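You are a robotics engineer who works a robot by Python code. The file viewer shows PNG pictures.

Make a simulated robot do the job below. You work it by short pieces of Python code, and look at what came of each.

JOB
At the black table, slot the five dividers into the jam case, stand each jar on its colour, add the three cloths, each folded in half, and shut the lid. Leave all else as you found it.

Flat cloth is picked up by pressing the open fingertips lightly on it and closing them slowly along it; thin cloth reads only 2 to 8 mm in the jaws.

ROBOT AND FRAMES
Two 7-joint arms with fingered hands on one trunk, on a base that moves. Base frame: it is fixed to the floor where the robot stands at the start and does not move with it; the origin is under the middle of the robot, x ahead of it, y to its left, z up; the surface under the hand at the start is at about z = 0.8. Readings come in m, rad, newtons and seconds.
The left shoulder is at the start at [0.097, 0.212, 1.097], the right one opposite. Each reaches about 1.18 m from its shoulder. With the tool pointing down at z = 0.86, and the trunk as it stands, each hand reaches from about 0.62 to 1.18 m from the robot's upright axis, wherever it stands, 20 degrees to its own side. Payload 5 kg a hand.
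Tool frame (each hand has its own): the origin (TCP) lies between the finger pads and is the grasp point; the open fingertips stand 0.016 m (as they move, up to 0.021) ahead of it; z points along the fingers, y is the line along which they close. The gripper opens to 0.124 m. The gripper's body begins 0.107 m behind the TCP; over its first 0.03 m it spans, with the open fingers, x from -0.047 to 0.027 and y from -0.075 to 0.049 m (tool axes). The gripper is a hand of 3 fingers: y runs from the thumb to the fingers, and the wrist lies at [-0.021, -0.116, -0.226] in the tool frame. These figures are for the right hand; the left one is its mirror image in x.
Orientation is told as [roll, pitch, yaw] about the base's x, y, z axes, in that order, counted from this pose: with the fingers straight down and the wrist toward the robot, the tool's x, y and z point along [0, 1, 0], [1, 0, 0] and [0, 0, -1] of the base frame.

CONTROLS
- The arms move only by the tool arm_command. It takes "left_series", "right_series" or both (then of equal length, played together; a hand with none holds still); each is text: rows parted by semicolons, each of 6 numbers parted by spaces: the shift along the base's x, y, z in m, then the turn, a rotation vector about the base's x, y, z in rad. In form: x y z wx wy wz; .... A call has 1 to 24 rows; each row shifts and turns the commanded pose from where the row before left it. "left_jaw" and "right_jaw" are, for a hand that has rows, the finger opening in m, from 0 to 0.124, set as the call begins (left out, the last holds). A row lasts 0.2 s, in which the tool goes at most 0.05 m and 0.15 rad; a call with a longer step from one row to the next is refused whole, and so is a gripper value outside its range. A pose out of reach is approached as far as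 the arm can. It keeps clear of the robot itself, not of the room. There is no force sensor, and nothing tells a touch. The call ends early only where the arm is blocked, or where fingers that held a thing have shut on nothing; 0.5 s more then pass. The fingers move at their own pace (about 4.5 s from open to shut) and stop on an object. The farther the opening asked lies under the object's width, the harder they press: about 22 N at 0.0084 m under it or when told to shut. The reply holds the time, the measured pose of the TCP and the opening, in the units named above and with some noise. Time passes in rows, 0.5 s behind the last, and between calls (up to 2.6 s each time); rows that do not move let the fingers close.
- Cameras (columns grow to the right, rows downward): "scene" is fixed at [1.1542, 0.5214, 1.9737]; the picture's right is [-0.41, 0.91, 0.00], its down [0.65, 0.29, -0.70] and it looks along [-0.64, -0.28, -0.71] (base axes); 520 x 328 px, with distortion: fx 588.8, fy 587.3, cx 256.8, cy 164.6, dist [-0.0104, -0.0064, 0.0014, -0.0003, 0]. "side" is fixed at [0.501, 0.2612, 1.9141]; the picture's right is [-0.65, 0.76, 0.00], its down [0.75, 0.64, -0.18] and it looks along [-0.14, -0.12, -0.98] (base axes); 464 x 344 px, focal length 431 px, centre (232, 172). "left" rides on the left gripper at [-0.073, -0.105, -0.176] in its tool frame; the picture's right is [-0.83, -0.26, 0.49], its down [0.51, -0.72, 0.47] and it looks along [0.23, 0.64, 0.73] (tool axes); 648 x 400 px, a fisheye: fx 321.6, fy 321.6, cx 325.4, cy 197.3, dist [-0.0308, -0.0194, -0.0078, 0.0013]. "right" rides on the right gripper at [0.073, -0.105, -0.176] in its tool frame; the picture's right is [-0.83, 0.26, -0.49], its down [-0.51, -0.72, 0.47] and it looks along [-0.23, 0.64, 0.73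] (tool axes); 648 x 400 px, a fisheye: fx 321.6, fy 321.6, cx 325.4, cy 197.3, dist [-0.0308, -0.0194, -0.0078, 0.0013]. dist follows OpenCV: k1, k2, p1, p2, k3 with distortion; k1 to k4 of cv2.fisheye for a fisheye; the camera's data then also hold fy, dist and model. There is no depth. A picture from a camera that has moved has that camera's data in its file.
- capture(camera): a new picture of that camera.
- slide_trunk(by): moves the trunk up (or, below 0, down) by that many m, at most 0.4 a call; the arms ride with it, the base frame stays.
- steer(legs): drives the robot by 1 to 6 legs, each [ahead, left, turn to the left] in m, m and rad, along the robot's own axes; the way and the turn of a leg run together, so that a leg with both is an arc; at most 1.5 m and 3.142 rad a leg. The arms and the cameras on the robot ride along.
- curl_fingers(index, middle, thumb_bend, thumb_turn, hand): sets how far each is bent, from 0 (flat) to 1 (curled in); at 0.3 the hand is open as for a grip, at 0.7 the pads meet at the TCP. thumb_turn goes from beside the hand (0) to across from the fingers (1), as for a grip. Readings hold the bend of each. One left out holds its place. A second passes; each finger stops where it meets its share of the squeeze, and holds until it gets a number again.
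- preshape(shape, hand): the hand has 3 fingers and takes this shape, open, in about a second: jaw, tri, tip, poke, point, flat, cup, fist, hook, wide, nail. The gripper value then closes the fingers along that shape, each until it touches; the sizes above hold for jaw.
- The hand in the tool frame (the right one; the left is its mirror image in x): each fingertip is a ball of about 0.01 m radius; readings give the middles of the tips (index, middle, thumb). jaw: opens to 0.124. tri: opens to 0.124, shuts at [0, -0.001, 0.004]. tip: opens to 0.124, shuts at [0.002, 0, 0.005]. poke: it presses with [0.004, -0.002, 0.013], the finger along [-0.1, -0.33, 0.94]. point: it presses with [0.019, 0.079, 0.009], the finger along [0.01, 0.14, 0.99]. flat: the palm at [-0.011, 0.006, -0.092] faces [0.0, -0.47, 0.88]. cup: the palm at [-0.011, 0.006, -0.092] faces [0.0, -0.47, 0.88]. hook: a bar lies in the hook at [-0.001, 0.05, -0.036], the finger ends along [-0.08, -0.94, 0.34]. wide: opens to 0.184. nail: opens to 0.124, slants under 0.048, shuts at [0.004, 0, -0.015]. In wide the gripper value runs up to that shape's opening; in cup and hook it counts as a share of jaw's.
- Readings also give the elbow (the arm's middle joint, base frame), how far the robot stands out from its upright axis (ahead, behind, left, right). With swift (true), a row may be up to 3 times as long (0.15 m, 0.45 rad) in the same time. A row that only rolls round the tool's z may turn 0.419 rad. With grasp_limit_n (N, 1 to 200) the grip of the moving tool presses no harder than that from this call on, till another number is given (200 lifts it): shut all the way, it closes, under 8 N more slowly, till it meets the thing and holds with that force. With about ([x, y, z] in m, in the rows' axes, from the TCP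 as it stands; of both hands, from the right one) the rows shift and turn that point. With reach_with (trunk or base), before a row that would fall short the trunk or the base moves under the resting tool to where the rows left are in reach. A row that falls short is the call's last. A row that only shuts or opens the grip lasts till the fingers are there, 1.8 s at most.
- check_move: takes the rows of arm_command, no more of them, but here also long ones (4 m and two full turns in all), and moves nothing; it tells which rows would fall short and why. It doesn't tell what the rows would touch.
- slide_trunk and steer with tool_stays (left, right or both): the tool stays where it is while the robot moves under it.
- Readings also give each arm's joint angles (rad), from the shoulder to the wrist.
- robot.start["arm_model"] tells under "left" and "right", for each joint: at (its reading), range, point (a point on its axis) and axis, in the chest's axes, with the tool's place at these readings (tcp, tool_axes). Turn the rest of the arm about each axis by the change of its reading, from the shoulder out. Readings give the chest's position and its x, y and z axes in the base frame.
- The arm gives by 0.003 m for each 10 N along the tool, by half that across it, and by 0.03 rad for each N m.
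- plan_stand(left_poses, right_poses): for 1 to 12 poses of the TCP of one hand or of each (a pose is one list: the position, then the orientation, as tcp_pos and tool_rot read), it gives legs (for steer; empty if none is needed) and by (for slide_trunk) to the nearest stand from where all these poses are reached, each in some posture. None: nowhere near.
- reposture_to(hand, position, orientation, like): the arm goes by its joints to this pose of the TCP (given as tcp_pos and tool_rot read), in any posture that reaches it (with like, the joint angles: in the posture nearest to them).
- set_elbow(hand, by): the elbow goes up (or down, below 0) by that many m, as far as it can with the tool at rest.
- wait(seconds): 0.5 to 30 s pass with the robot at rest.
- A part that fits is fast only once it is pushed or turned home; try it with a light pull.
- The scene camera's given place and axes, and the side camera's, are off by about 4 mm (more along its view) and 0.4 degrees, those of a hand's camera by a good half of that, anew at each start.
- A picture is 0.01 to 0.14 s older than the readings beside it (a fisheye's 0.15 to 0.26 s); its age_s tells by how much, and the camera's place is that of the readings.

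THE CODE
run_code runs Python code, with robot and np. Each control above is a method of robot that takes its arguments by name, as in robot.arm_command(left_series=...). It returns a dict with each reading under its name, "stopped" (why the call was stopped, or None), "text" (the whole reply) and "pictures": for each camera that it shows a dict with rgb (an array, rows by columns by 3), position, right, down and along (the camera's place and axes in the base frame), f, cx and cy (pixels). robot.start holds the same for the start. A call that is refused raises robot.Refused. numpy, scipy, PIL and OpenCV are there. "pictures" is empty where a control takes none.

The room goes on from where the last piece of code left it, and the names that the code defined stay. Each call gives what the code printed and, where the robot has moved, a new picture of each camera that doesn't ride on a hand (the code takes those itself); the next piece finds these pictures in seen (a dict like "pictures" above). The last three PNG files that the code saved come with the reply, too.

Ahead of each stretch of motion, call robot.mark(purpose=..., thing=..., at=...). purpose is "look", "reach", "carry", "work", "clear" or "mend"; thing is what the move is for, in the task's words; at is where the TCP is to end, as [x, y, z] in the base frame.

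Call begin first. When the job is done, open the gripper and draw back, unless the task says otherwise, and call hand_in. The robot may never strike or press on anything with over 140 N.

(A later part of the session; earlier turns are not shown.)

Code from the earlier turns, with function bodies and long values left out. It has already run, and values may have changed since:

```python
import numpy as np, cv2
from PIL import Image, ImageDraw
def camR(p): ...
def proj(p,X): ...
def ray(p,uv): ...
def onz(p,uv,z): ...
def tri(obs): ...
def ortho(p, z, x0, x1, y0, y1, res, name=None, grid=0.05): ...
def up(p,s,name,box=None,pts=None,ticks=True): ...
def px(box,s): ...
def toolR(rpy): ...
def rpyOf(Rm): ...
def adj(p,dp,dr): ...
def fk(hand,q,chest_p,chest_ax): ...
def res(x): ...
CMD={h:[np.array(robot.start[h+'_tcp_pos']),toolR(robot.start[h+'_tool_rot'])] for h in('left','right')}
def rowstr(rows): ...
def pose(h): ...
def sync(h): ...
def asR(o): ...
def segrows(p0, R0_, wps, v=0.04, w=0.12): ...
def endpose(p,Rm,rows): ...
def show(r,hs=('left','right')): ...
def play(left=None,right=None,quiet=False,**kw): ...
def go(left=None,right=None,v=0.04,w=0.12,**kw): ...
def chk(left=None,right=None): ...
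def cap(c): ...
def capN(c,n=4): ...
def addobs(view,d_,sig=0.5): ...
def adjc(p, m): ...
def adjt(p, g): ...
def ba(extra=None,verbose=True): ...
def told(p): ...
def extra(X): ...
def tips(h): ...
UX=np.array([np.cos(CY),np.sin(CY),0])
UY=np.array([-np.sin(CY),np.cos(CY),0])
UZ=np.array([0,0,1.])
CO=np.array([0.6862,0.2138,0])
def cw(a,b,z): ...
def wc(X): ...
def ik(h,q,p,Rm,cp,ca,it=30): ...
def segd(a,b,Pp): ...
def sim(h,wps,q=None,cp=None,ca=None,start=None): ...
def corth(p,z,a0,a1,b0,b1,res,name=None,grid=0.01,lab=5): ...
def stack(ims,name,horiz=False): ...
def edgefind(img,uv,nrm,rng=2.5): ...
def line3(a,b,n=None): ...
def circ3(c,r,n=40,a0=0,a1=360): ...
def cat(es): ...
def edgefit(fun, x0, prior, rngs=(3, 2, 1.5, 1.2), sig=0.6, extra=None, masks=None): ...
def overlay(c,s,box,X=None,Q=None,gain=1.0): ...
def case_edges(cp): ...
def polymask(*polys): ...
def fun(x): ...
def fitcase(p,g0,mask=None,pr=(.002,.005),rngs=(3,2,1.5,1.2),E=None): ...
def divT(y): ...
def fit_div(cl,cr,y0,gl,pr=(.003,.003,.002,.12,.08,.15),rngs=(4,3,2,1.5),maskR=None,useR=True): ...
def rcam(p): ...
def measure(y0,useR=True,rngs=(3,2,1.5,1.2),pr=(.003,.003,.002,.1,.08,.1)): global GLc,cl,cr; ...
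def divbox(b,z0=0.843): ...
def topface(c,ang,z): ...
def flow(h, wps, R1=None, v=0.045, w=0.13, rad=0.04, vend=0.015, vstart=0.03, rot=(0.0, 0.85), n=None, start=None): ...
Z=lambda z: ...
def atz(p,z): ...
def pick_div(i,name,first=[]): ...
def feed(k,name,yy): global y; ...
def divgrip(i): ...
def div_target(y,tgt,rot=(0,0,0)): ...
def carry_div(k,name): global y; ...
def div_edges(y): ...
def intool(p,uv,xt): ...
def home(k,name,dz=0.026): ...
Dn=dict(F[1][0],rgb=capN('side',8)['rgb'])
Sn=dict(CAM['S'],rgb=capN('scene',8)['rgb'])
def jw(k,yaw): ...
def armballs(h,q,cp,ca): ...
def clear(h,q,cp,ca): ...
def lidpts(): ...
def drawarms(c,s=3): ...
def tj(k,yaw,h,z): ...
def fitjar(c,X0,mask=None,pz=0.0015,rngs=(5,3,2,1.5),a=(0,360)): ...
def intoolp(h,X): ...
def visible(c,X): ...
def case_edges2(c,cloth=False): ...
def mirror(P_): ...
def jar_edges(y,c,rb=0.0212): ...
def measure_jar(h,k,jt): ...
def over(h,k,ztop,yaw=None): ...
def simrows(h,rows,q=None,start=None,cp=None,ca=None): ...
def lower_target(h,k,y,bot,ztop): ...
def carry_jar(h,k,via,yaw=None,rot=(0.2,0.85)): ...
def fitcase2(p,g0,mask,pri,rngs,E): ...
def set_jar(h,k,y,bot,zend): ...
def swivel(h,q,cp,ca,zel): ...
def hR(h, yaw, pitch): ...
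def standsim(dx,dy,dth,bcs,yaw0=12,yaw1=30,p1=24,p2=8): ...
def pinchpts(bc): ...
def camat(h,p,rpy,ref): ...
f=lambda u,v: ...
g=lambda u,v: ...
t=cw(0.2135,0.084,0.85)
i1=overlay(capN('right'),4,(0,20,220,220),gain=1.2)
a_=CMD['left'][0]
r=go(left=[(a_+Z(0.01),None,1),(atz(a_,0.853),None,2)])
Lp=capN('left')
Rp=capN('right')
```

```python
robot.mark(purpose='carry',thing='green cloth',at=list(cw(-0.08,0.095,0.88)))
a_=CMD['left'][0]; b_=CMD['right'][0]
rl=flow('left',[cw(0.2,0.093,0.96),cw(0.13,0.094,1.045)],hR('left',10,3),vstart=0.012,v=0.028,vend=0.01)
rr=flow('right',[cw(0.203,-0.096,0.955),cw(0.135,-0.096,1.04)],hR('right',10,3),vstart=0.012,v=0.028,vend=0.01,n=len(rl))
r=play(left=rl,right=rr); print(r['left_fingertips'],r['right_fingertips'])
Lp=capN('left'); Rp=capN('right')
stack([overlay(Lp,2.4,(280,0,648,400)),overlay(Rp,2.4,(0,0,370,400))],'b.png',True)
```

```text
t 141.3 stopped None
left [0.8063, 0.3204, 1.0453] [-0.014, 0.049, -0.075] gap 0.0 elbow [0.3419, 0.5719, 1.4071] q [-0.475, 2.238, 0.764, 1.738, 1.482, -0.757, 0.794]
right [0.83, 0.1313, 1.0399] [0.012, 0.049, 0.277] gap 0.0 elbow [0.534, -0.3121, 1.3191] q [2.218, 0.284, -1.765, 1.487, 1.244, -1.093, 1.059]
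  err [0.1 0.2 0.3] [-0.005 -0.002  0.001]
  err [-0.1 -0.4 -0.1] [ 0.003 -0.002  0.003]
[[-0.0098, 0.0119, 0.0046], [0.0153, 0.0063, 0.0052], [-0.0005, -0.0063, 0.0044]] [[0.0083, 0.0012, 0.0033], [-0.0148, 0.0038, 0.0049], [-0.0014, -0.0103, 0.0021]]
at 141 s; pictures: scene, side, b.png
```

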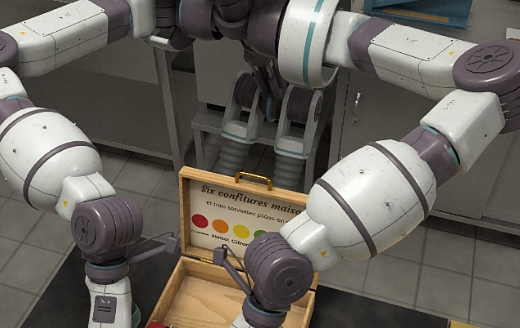

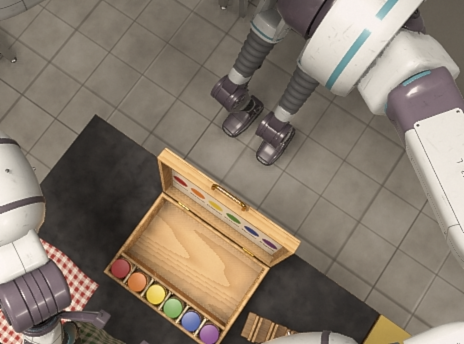

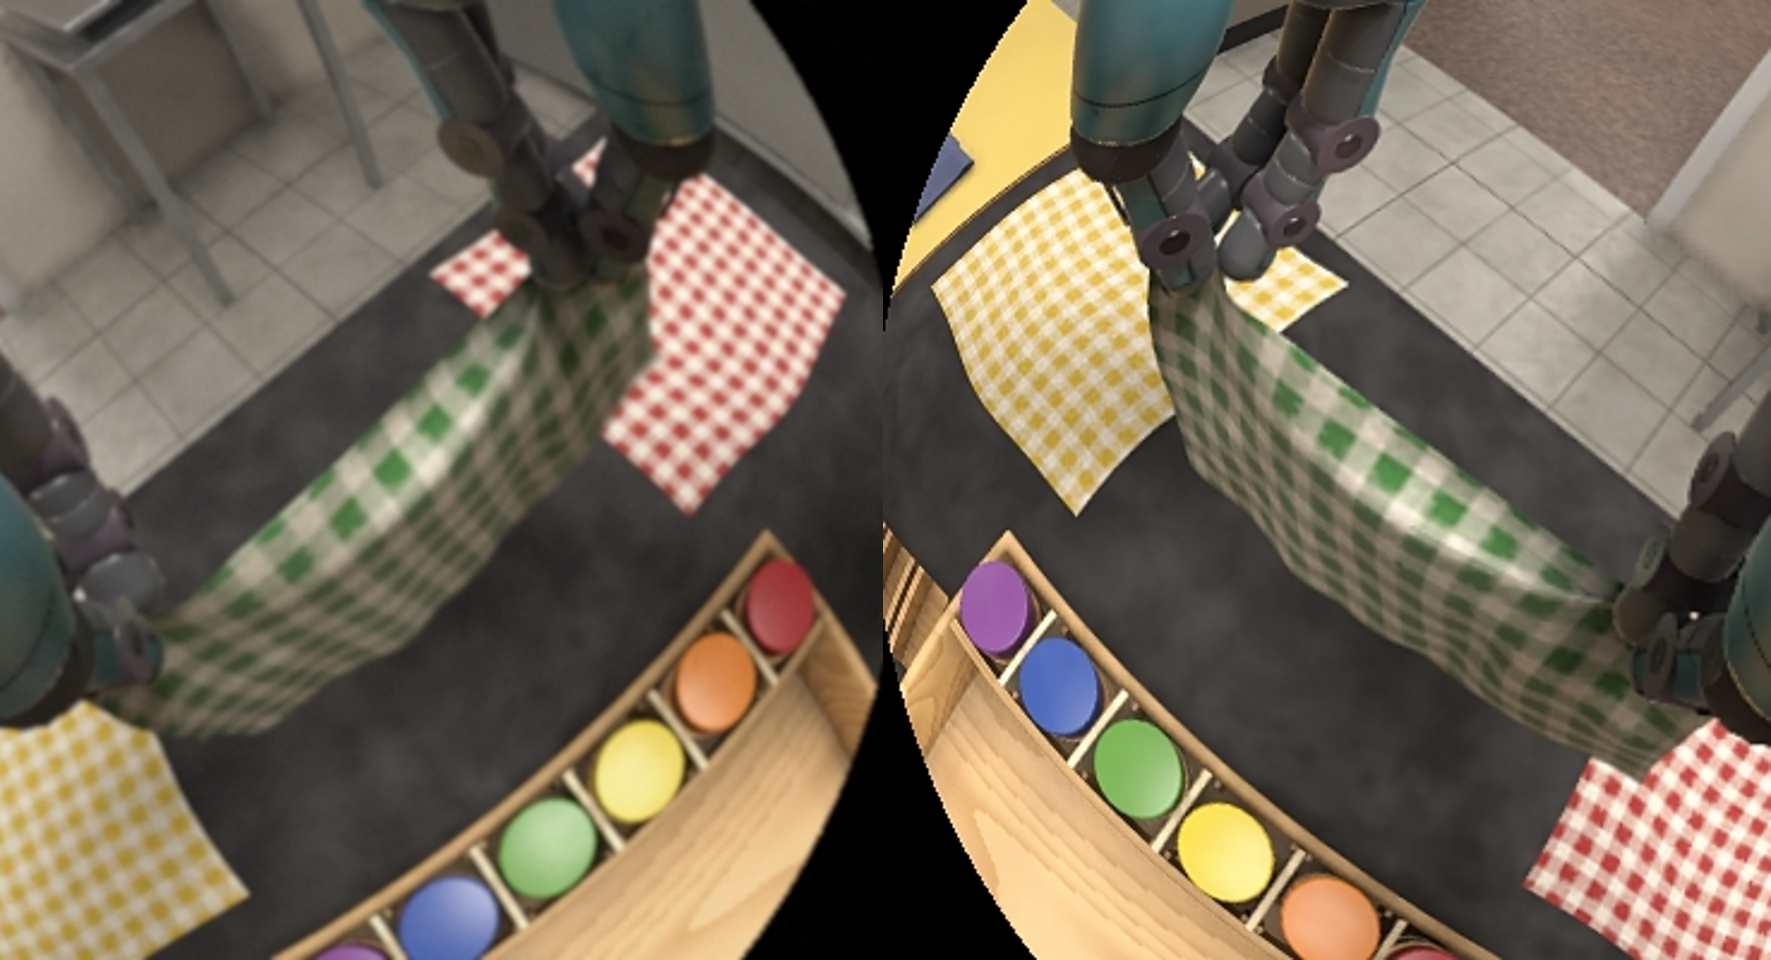

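```python
def vorth(p,a,z0,z1,b0,b1,res,gain=1.5):
    Zs=np.arange(z1,z0,-res); Bs=np.arange(b1,b0,-res); Zz,B=np.meshgrid(Zs,Bs,indexing='ij')
    X=CO+a*UX+B[...,None]*UY+Zz[...,None]*UZ; uv=proj(p,X).astype(np.float32)
    im=cv2.remap(np.clip(p['rgb']*gain,0,255).astype(np.uint8),uv[...,0],uv[...,1],cv2.INTER_CUBIC); I=Image.fromarray(im); dd=ImageDraw.Draw(I,'RGBA')
    for z in np.arange(np.ceil(z0*50)/50,z1,0.02): r_=(z1-z)/res; dd.line([(0,r_),(15,r_)],fill=(0,255,255,255)); dd.text((16,r_),'%.2f'%z,fill=(0,255,255,255))
    for b in np.arange(np.ceil(b0*20)/20,b1,0.05): c=(b1-b)/res; dd.line([(c,0),(c,15)],fill=(0,255,255,255)); dd.text((c+2,2),'%.2f'%b,fill=(0,255,255,255))
    return I
stack([vorth(told(Lp),0.13,0.86,1.07,-0.16,0.16,0.0004),vorth(told(Rp),0.13,0.86,1.07,-0.16,0.16,0.0004)],'a.png',True)
stack([overlay(Lp,5,(300,100,570,330),gain=1.6)],'b.png',True); stack([overlay(Rp,5,(90,100,360,340),gain=1.6)],'c.png',True)
```

```text
at 141 s; pictures: a.png, b.png, c.png
```

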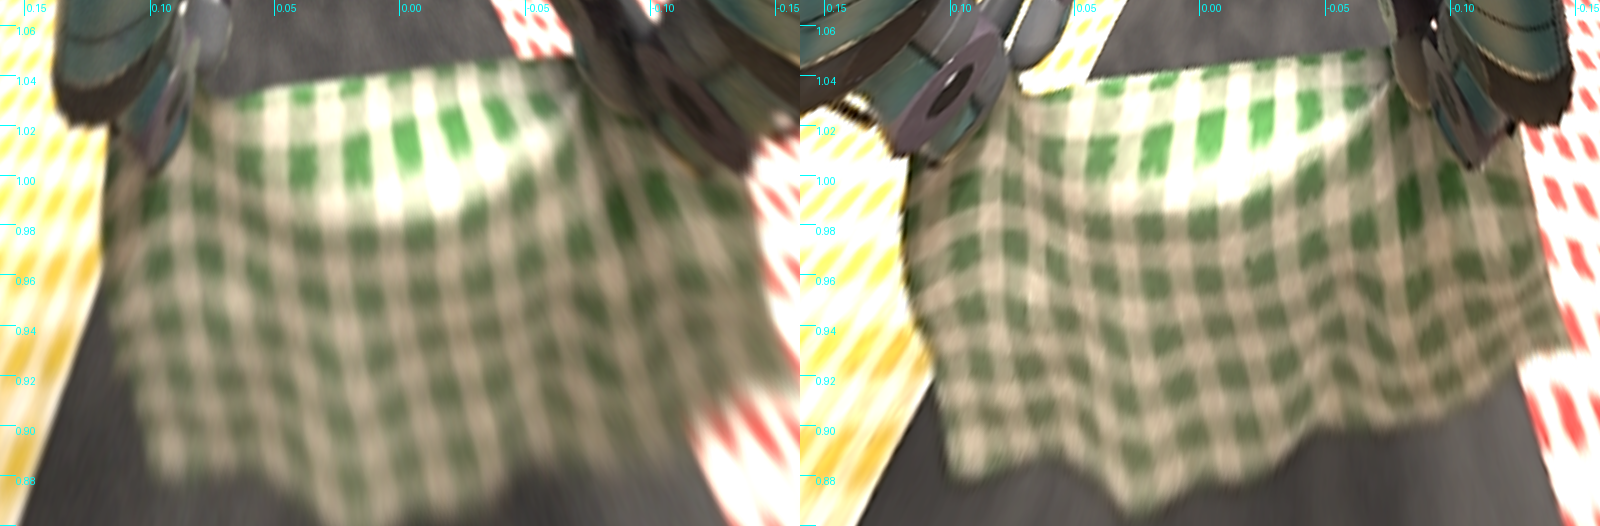

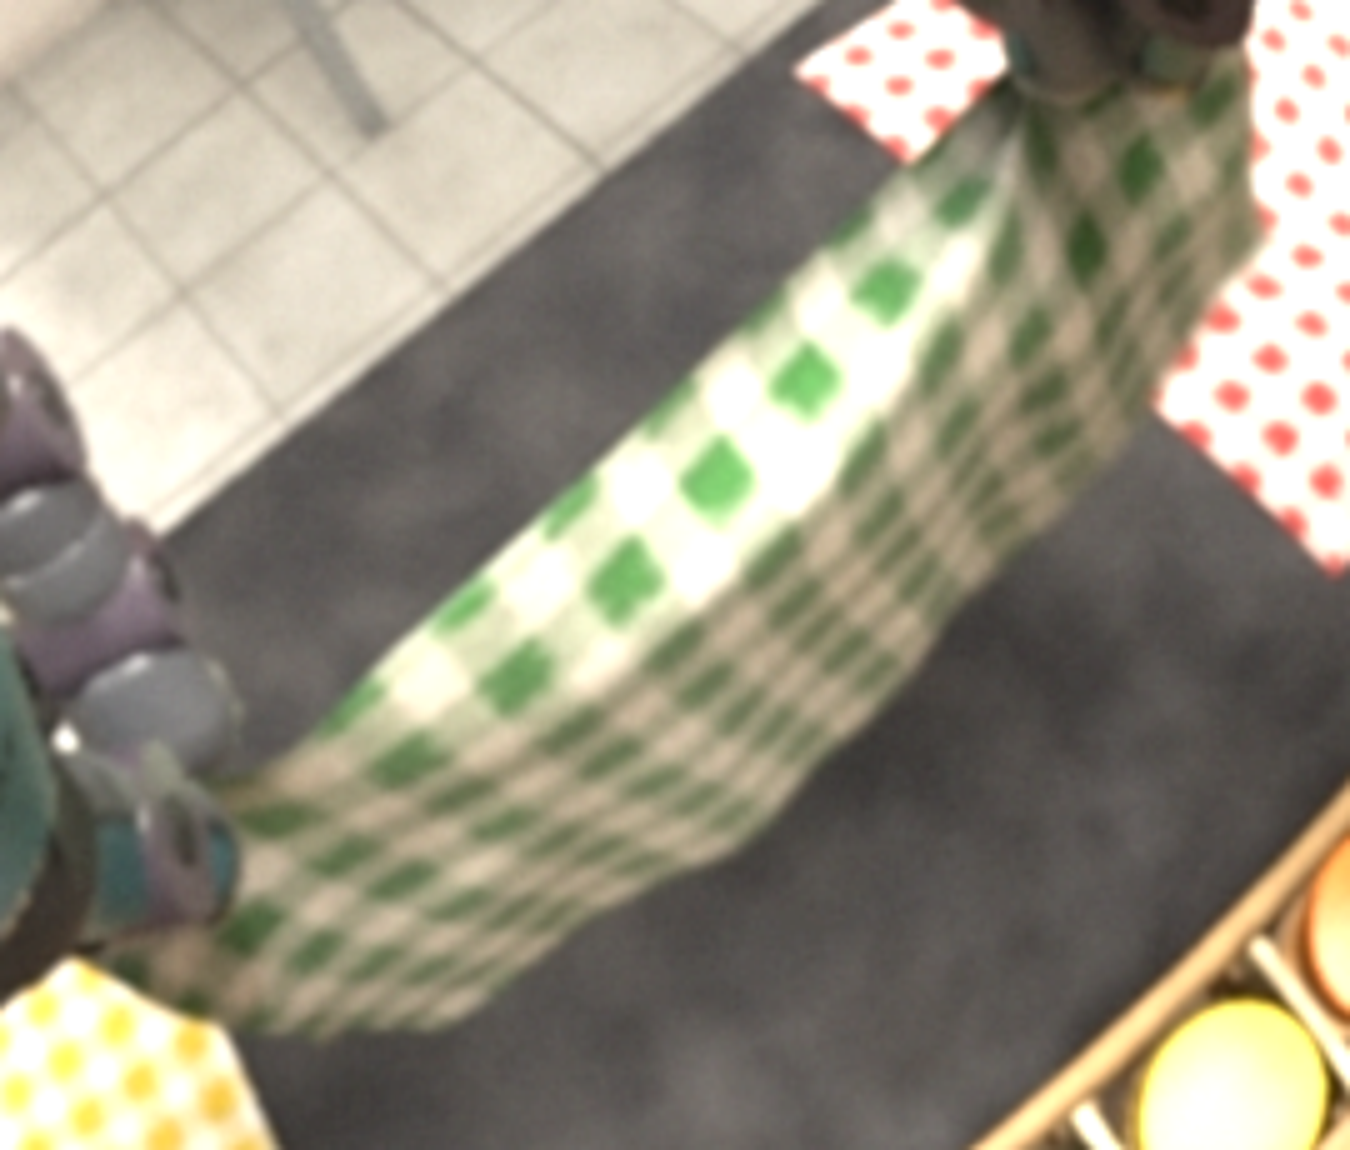

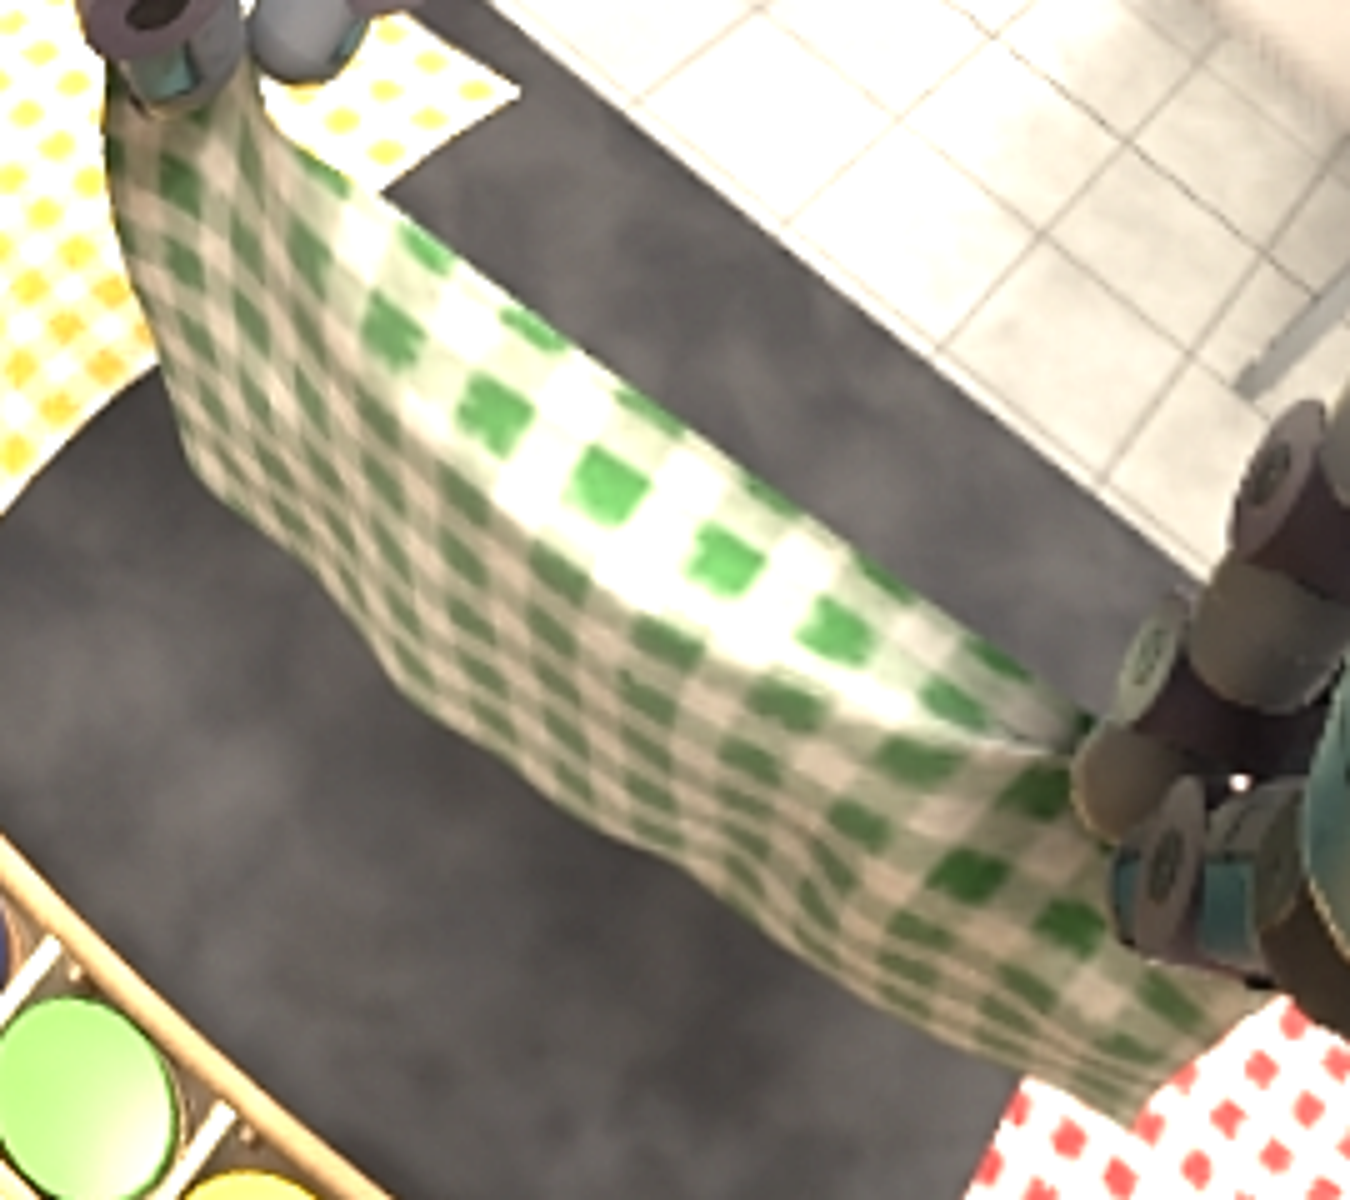

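```python
bl_=px((300,100),5); br_=px((90,100),5)
X,e=tri([(told(Lp),bl_(740,850)),(told(Rp),br_(400,685))]); print(np.round(wc(X),3),e)
X,e=tri([(told(Lp),bl_(470,1020)),(told(Rp),br_(195,470))]); print(np.round(wc(X),3),e)
HOFF={'left':np.array([-0.002,0.001,0.003]),'right':np.array([0.002,-0.001,-0.002])}   # told minus true, roughly
def hp(h,a,z,B=0.095,bc=0.0):
    s=1 if h=='left' else -1; o=HOFF[h]; return cw(a+o[0],bc+s*B+o[1],z+o[2])
def both(wps,B=0.095,bc=0.0):
    # wps: (a,z,yaw,pitch,rows)
    return {h:segrows(*CMD[h],[(hp(h,a,z,B,bc),hR(h,yw,pt),n) for a,z,yw,pt,n in wps]) for h in('left','right')}
rows=both([(0.105,1.045,12,5,1),(-0.04,1.045,22,16,4),(-0.10,1.035,25,21,2),(-0.14,1.01,25,25,2),(-0.155,0.985,25,26,2)])
ok=min(simrows(h,rows[h])[0] for h in rows)
if ok>0.015:
    r=play(**rows)
    Lp=capN('left'); Rp=capN('right')
    stack([overlay(Lp,2.4,(280,0,648,400)),overlay(Rp,2.4,(0,0,370,400))],'b.png',True)
    stack([overlay(capN('scene'),5,(150,160,330,328)),overlay(capN('side'),5,(110,160,290,328))],'a.png',True)
```

```text
[0.119 0.023 0.896] [array([-1.3, -1.9]), array([-1.5,  1.7])]
[0.123 0.09  0.9  ] [array([-0.6, -0.8]), array([-0.6,  0.7])]
left 11 rows e0.000 elb [0.22 0.66 1.34] q [-0.33  1.89  0.67  2.21  1.7  -1.02  0.55] up 0.258 fore 0.119 wr 0.084 hand 0.044 cam 0.092
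right 11 rows e0.000 elb [ 0.51 -0.4   1.29] q [ 2.16  0.48 -1.74  2.02  1.51 -1.15  1.09] up 0.324 fore 0.118 wr 0.085 hand 0.046 cam 0.091
t 146.6 stopped None
left [0.5211, 0.2932, 0.9877] [-0.204, 0.402, -0.375] gap 0.0 elbow [0.2129, 0.6601, 1.339] q [-0.333, 1.887, 0.675, 2.211, 1.693, -1.019, 0.557]
right [0.5433, 0.103, 0.9828] [0.202, 0.405, 0.578] gap 0.0 elbow [0.5098, -0.4, 1.287] q [2.157, 0.478, -1.73, 2.025, 1.501, -1.155, 1.093]
  err [ 0.7 -0.5 -0.3] [-0.003 -0.006  0.004]
  err [-0.2 -0.1 -0.2] [ 0.001 -0.004  0.   ]
at 147 s; pictures: scene, side, b.png, a.png
```

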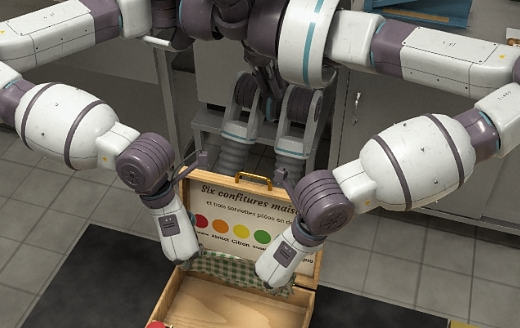

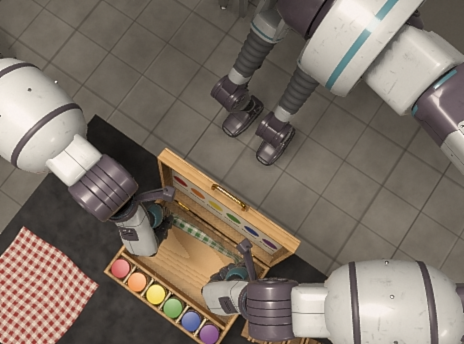

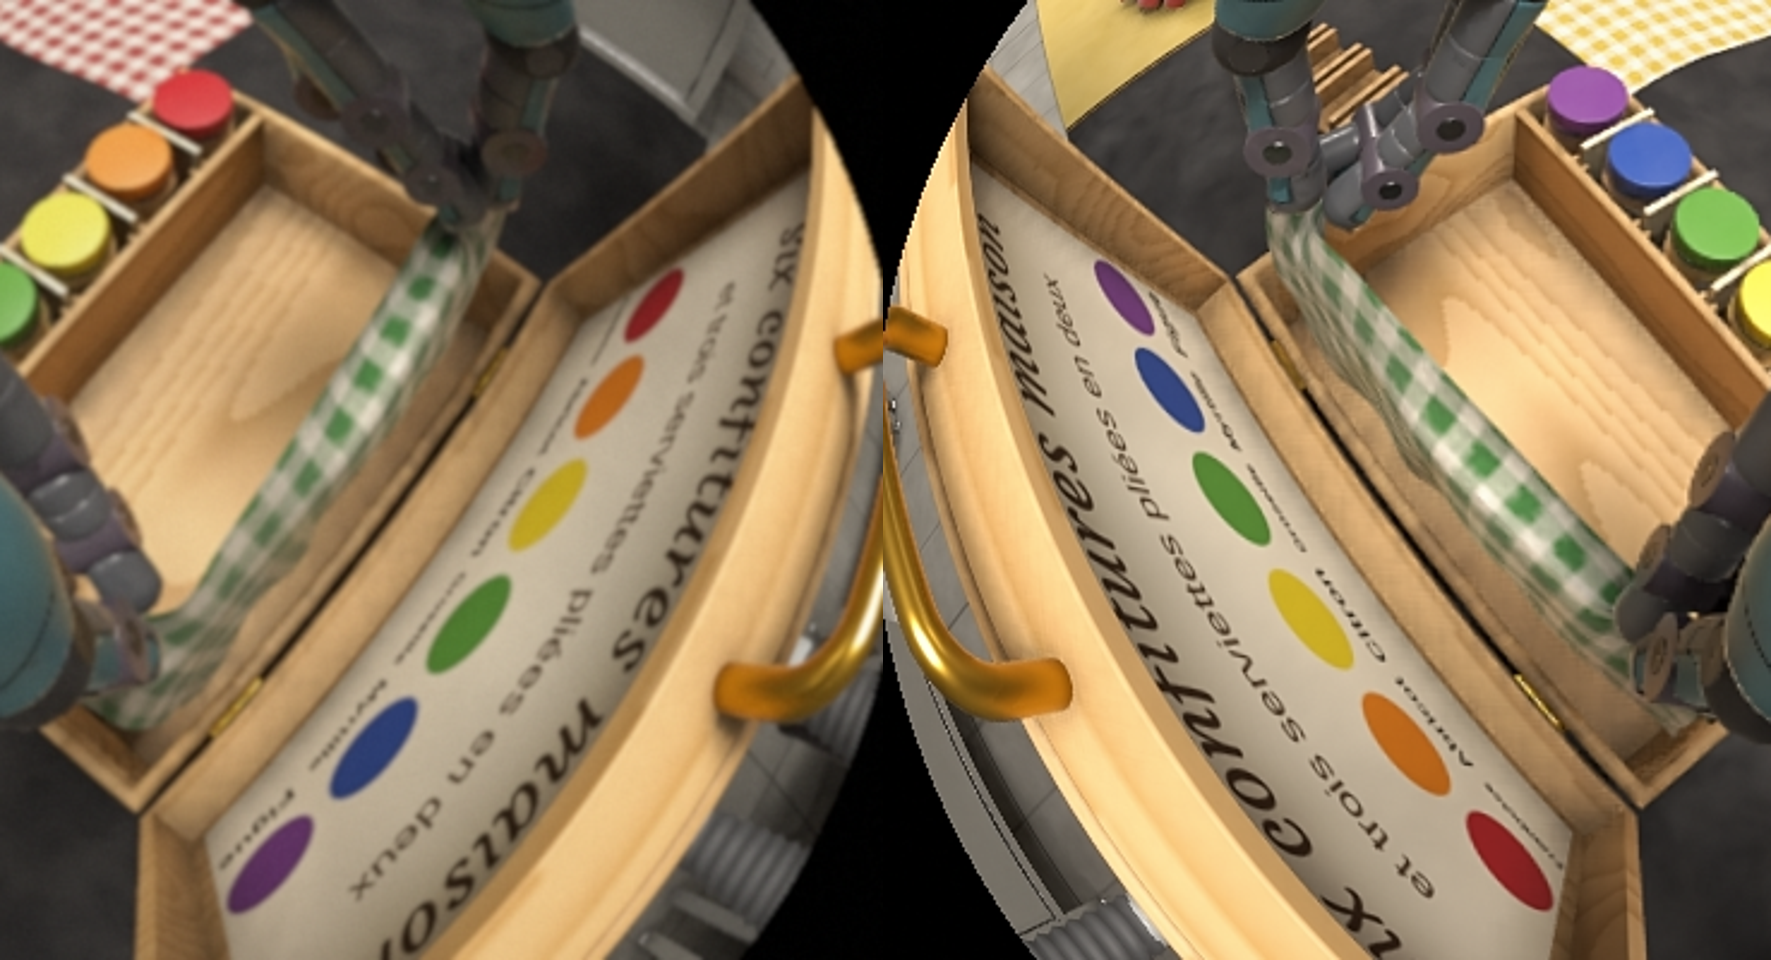

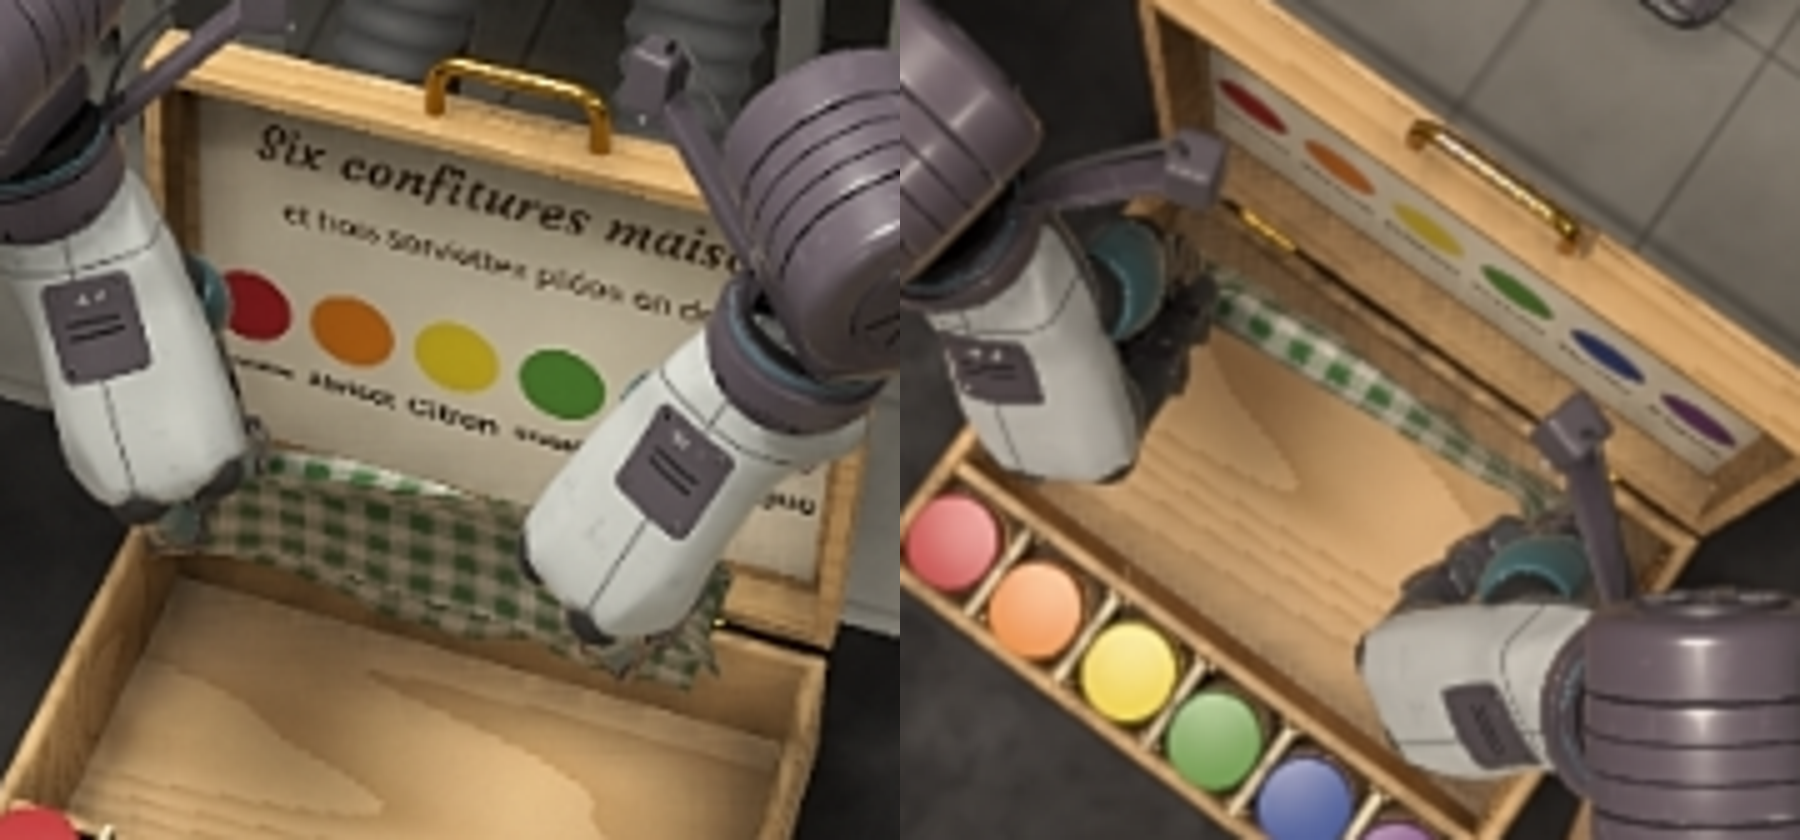

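```python
def fixed(n,k=6): return dict(Sn if n=='scene' else Dn,rgb=capN(n,k)['rgb'])
Sx=fixed('scene',10); Dx=fixed('side',10)
vorth(Sx,-0.165,0.80,1.02,-0.17,0.17,0.00025,gain=1.7).save('a.png')
corth(Dx,0.9,-0.22,-0.10,-0.17,0.17,0.00025,'b.png',grid=0.01)
overlay(Sx,11,(170,235,305,310),gain=1.8).save('c.png')
```

```text
at 150 s; pictures: a.png, b.png, c.png
```

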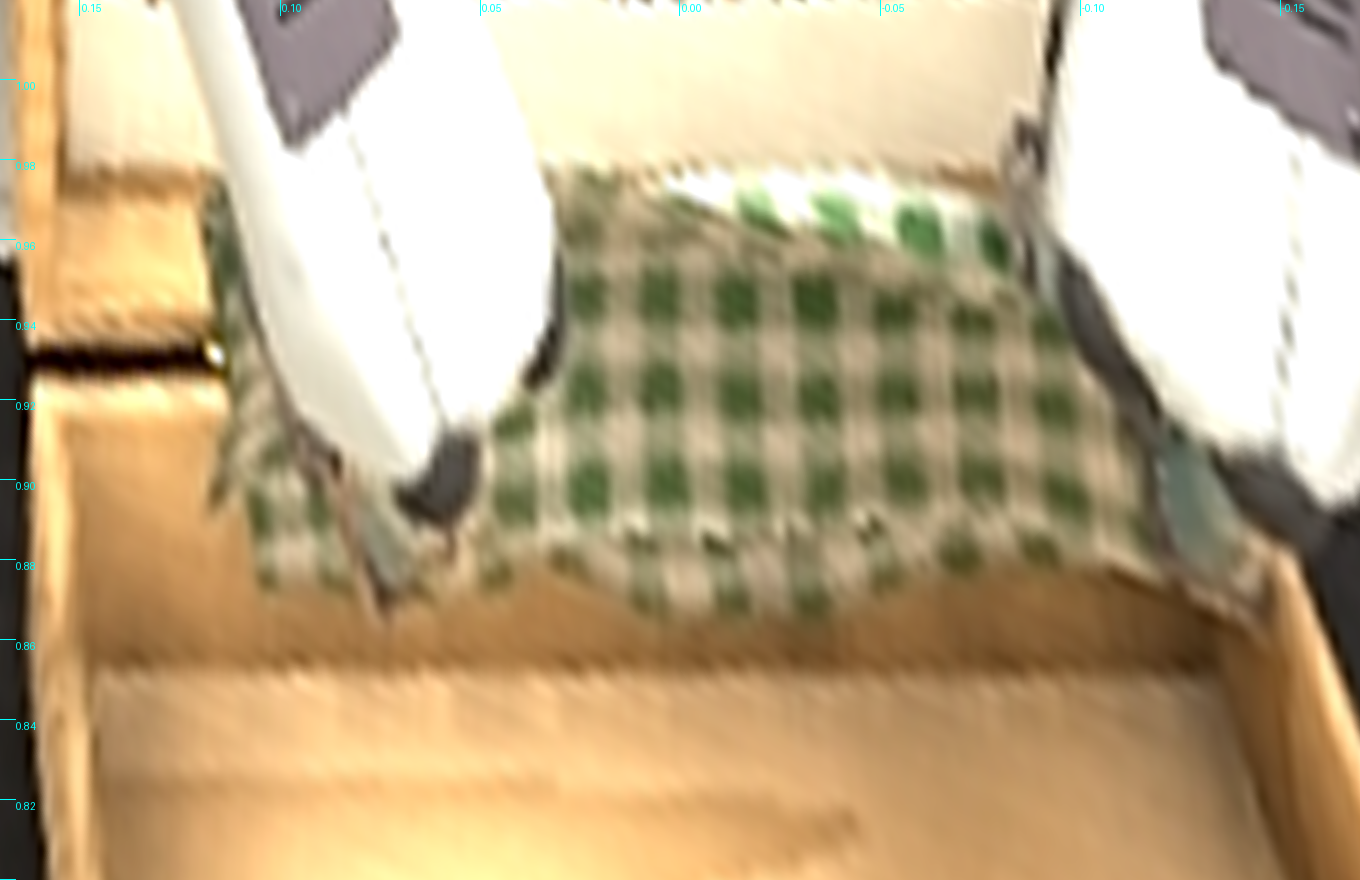

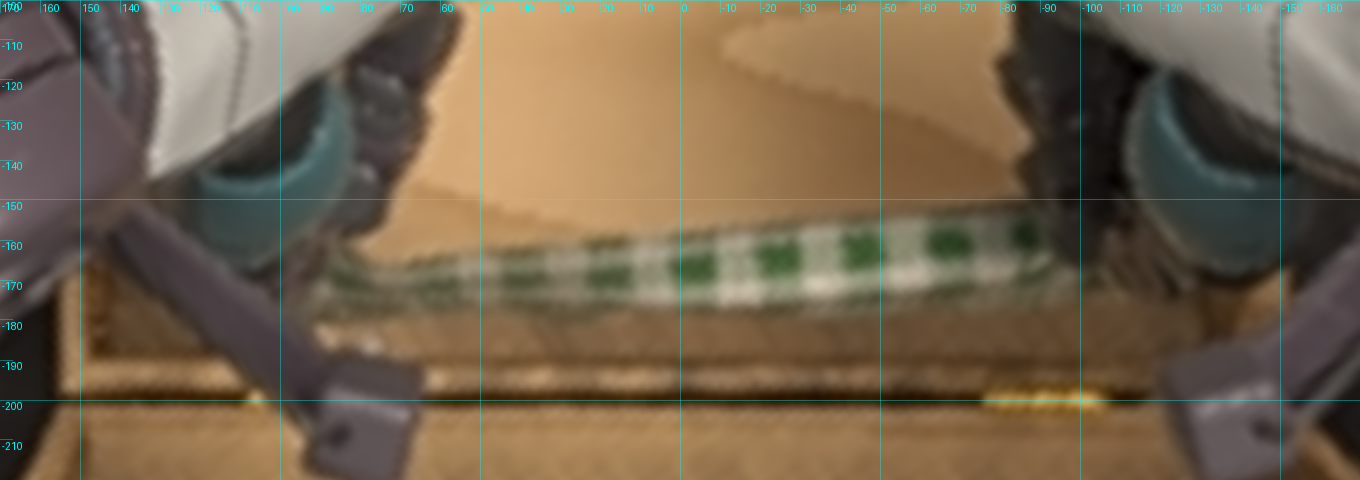

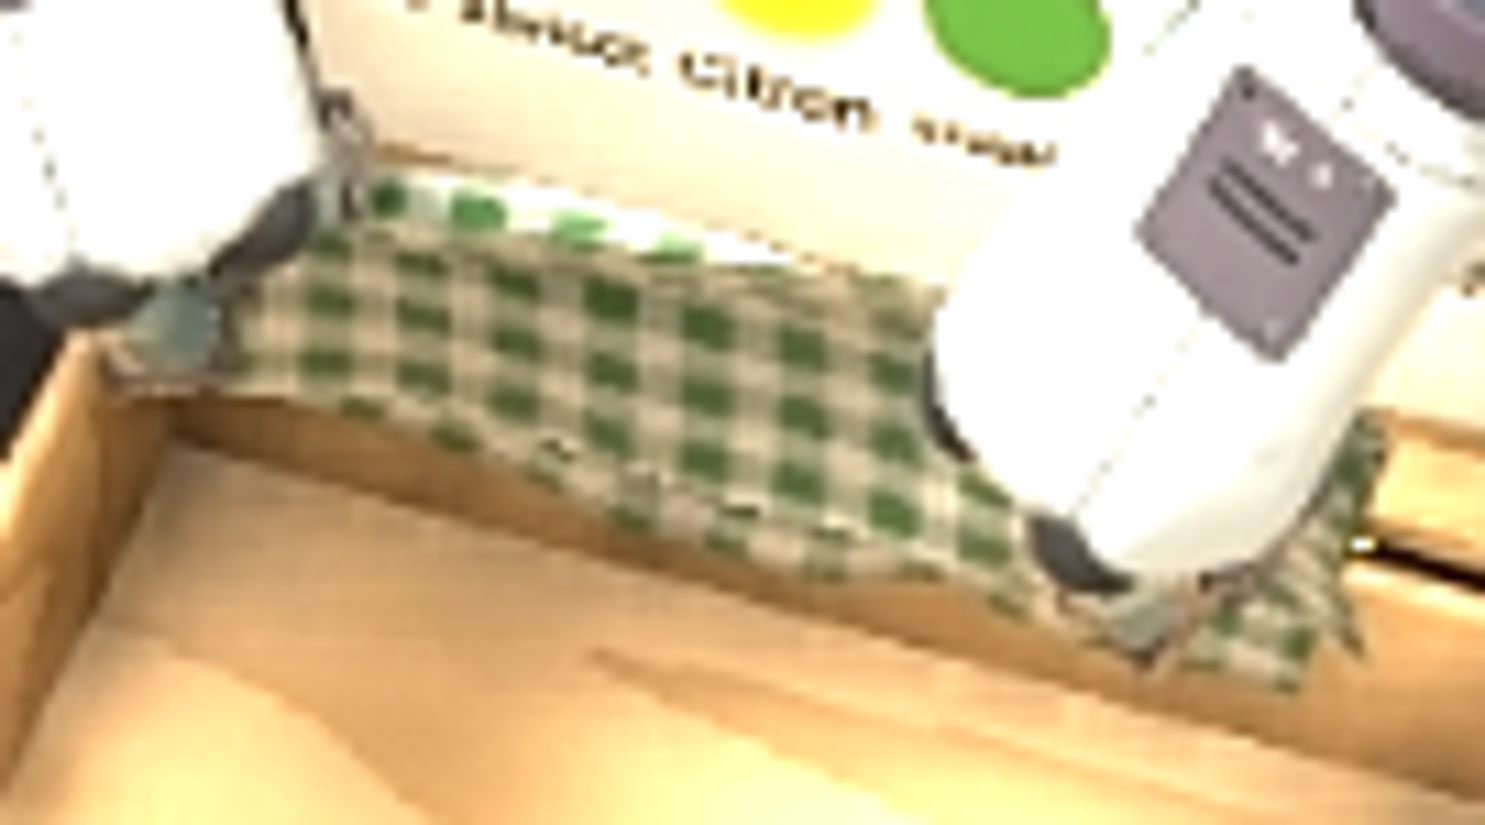

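```python
rows=both([(-0.157,0.945,25,27,3),(-0.158,0.908,25,27,3)])
ok=min(simrows(h,rows[h])[0] for h in rows)
robot.mark(purpose='work',thing='green cloth',at=list(hp('left',-0.092,0.88)))
if ok>0.012:
    r=play(**rows,quiet=True)
    Sx=fixed('scene',6); i0=overlay(Sx,8,(170,235,305,328),gain=1.8)
    rows=both([(-0.135,0.903,25,21,2),(-0.112,0.893,23,14,2)])
    if min(simrows(h,rows[h])[0] for h in rows)>0.012:
        r=play(**rows)
        Lp=capN('left'); Rp=capN('right')
        stack([overlay(Lp,2.4,(280,0,648,400),gain=1.3),overlay(Rp,2.4,(0,0,370,400),gain=1.3)],'b.png',True)
        stack([i0,overlay(fixed('scene'),8,(170,235,305,328),gain=1.8)],'a.png')
```

```text
left 6 rows e0.000 elb [0.24 0.65 1.33] q [-0.47  1.93  0.62  2.19  1.6  -0.89  0.58] up 0.270 fore 0.066 wr 0.049 hand 0.027 cam 0.041
right 6 rows e0.000 elb [ 0.52 -0.39  1.24] q [ 2.07  0.46 -1.8   2.    1.4  -1.09  1.1 ] up 0.338 fore 0.070 wr 0.046 hand 0.030 cam 0.043
left 4 rows e0.000 elb [0.24 0.65 1.32] q [-0.51  1.92  0.63  2.21  1.26 -0.77  0.78] up 0.268 fore 0.048 wr 0.028 hand 0.035 cam 0.031
right 4 rows e0.000 elb [ 0.52 -0.39  1.25] q [ 2.07  0.45 -1.85  2.02  1.11 -1.07  1.24] up 0.336 fore 0.053 wr 0.028 hand 0.038 cam 0.034
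t 153.2 stopped None
left [0.5635, 0.2974, 0.8961] [-0.096, 0.223, -0.311] gap 0.0 elbow [0.242, 0.653, 1.3231] q [-0.506, 1.925, 0.621, 2.208, 1.255, -0.764, 0.787]
right [0.5862, 0.1072, 0.8911] [0.103, 0.229, 0.515] gap 0.0 elbow [0.5171, -0.3888, 1.2458] q [2.07, 0.45, -1.847, 2.011, 1.115, -1.061, 1.236]
  err [ 0.3 -0.6  0.1] [ 0.001 -0.002  0.002]
  err [-0.1 -0.1  0.1] [0.003 0.007 0.002]
at 153 s; pictures: scene, side, b.png, a.png
```

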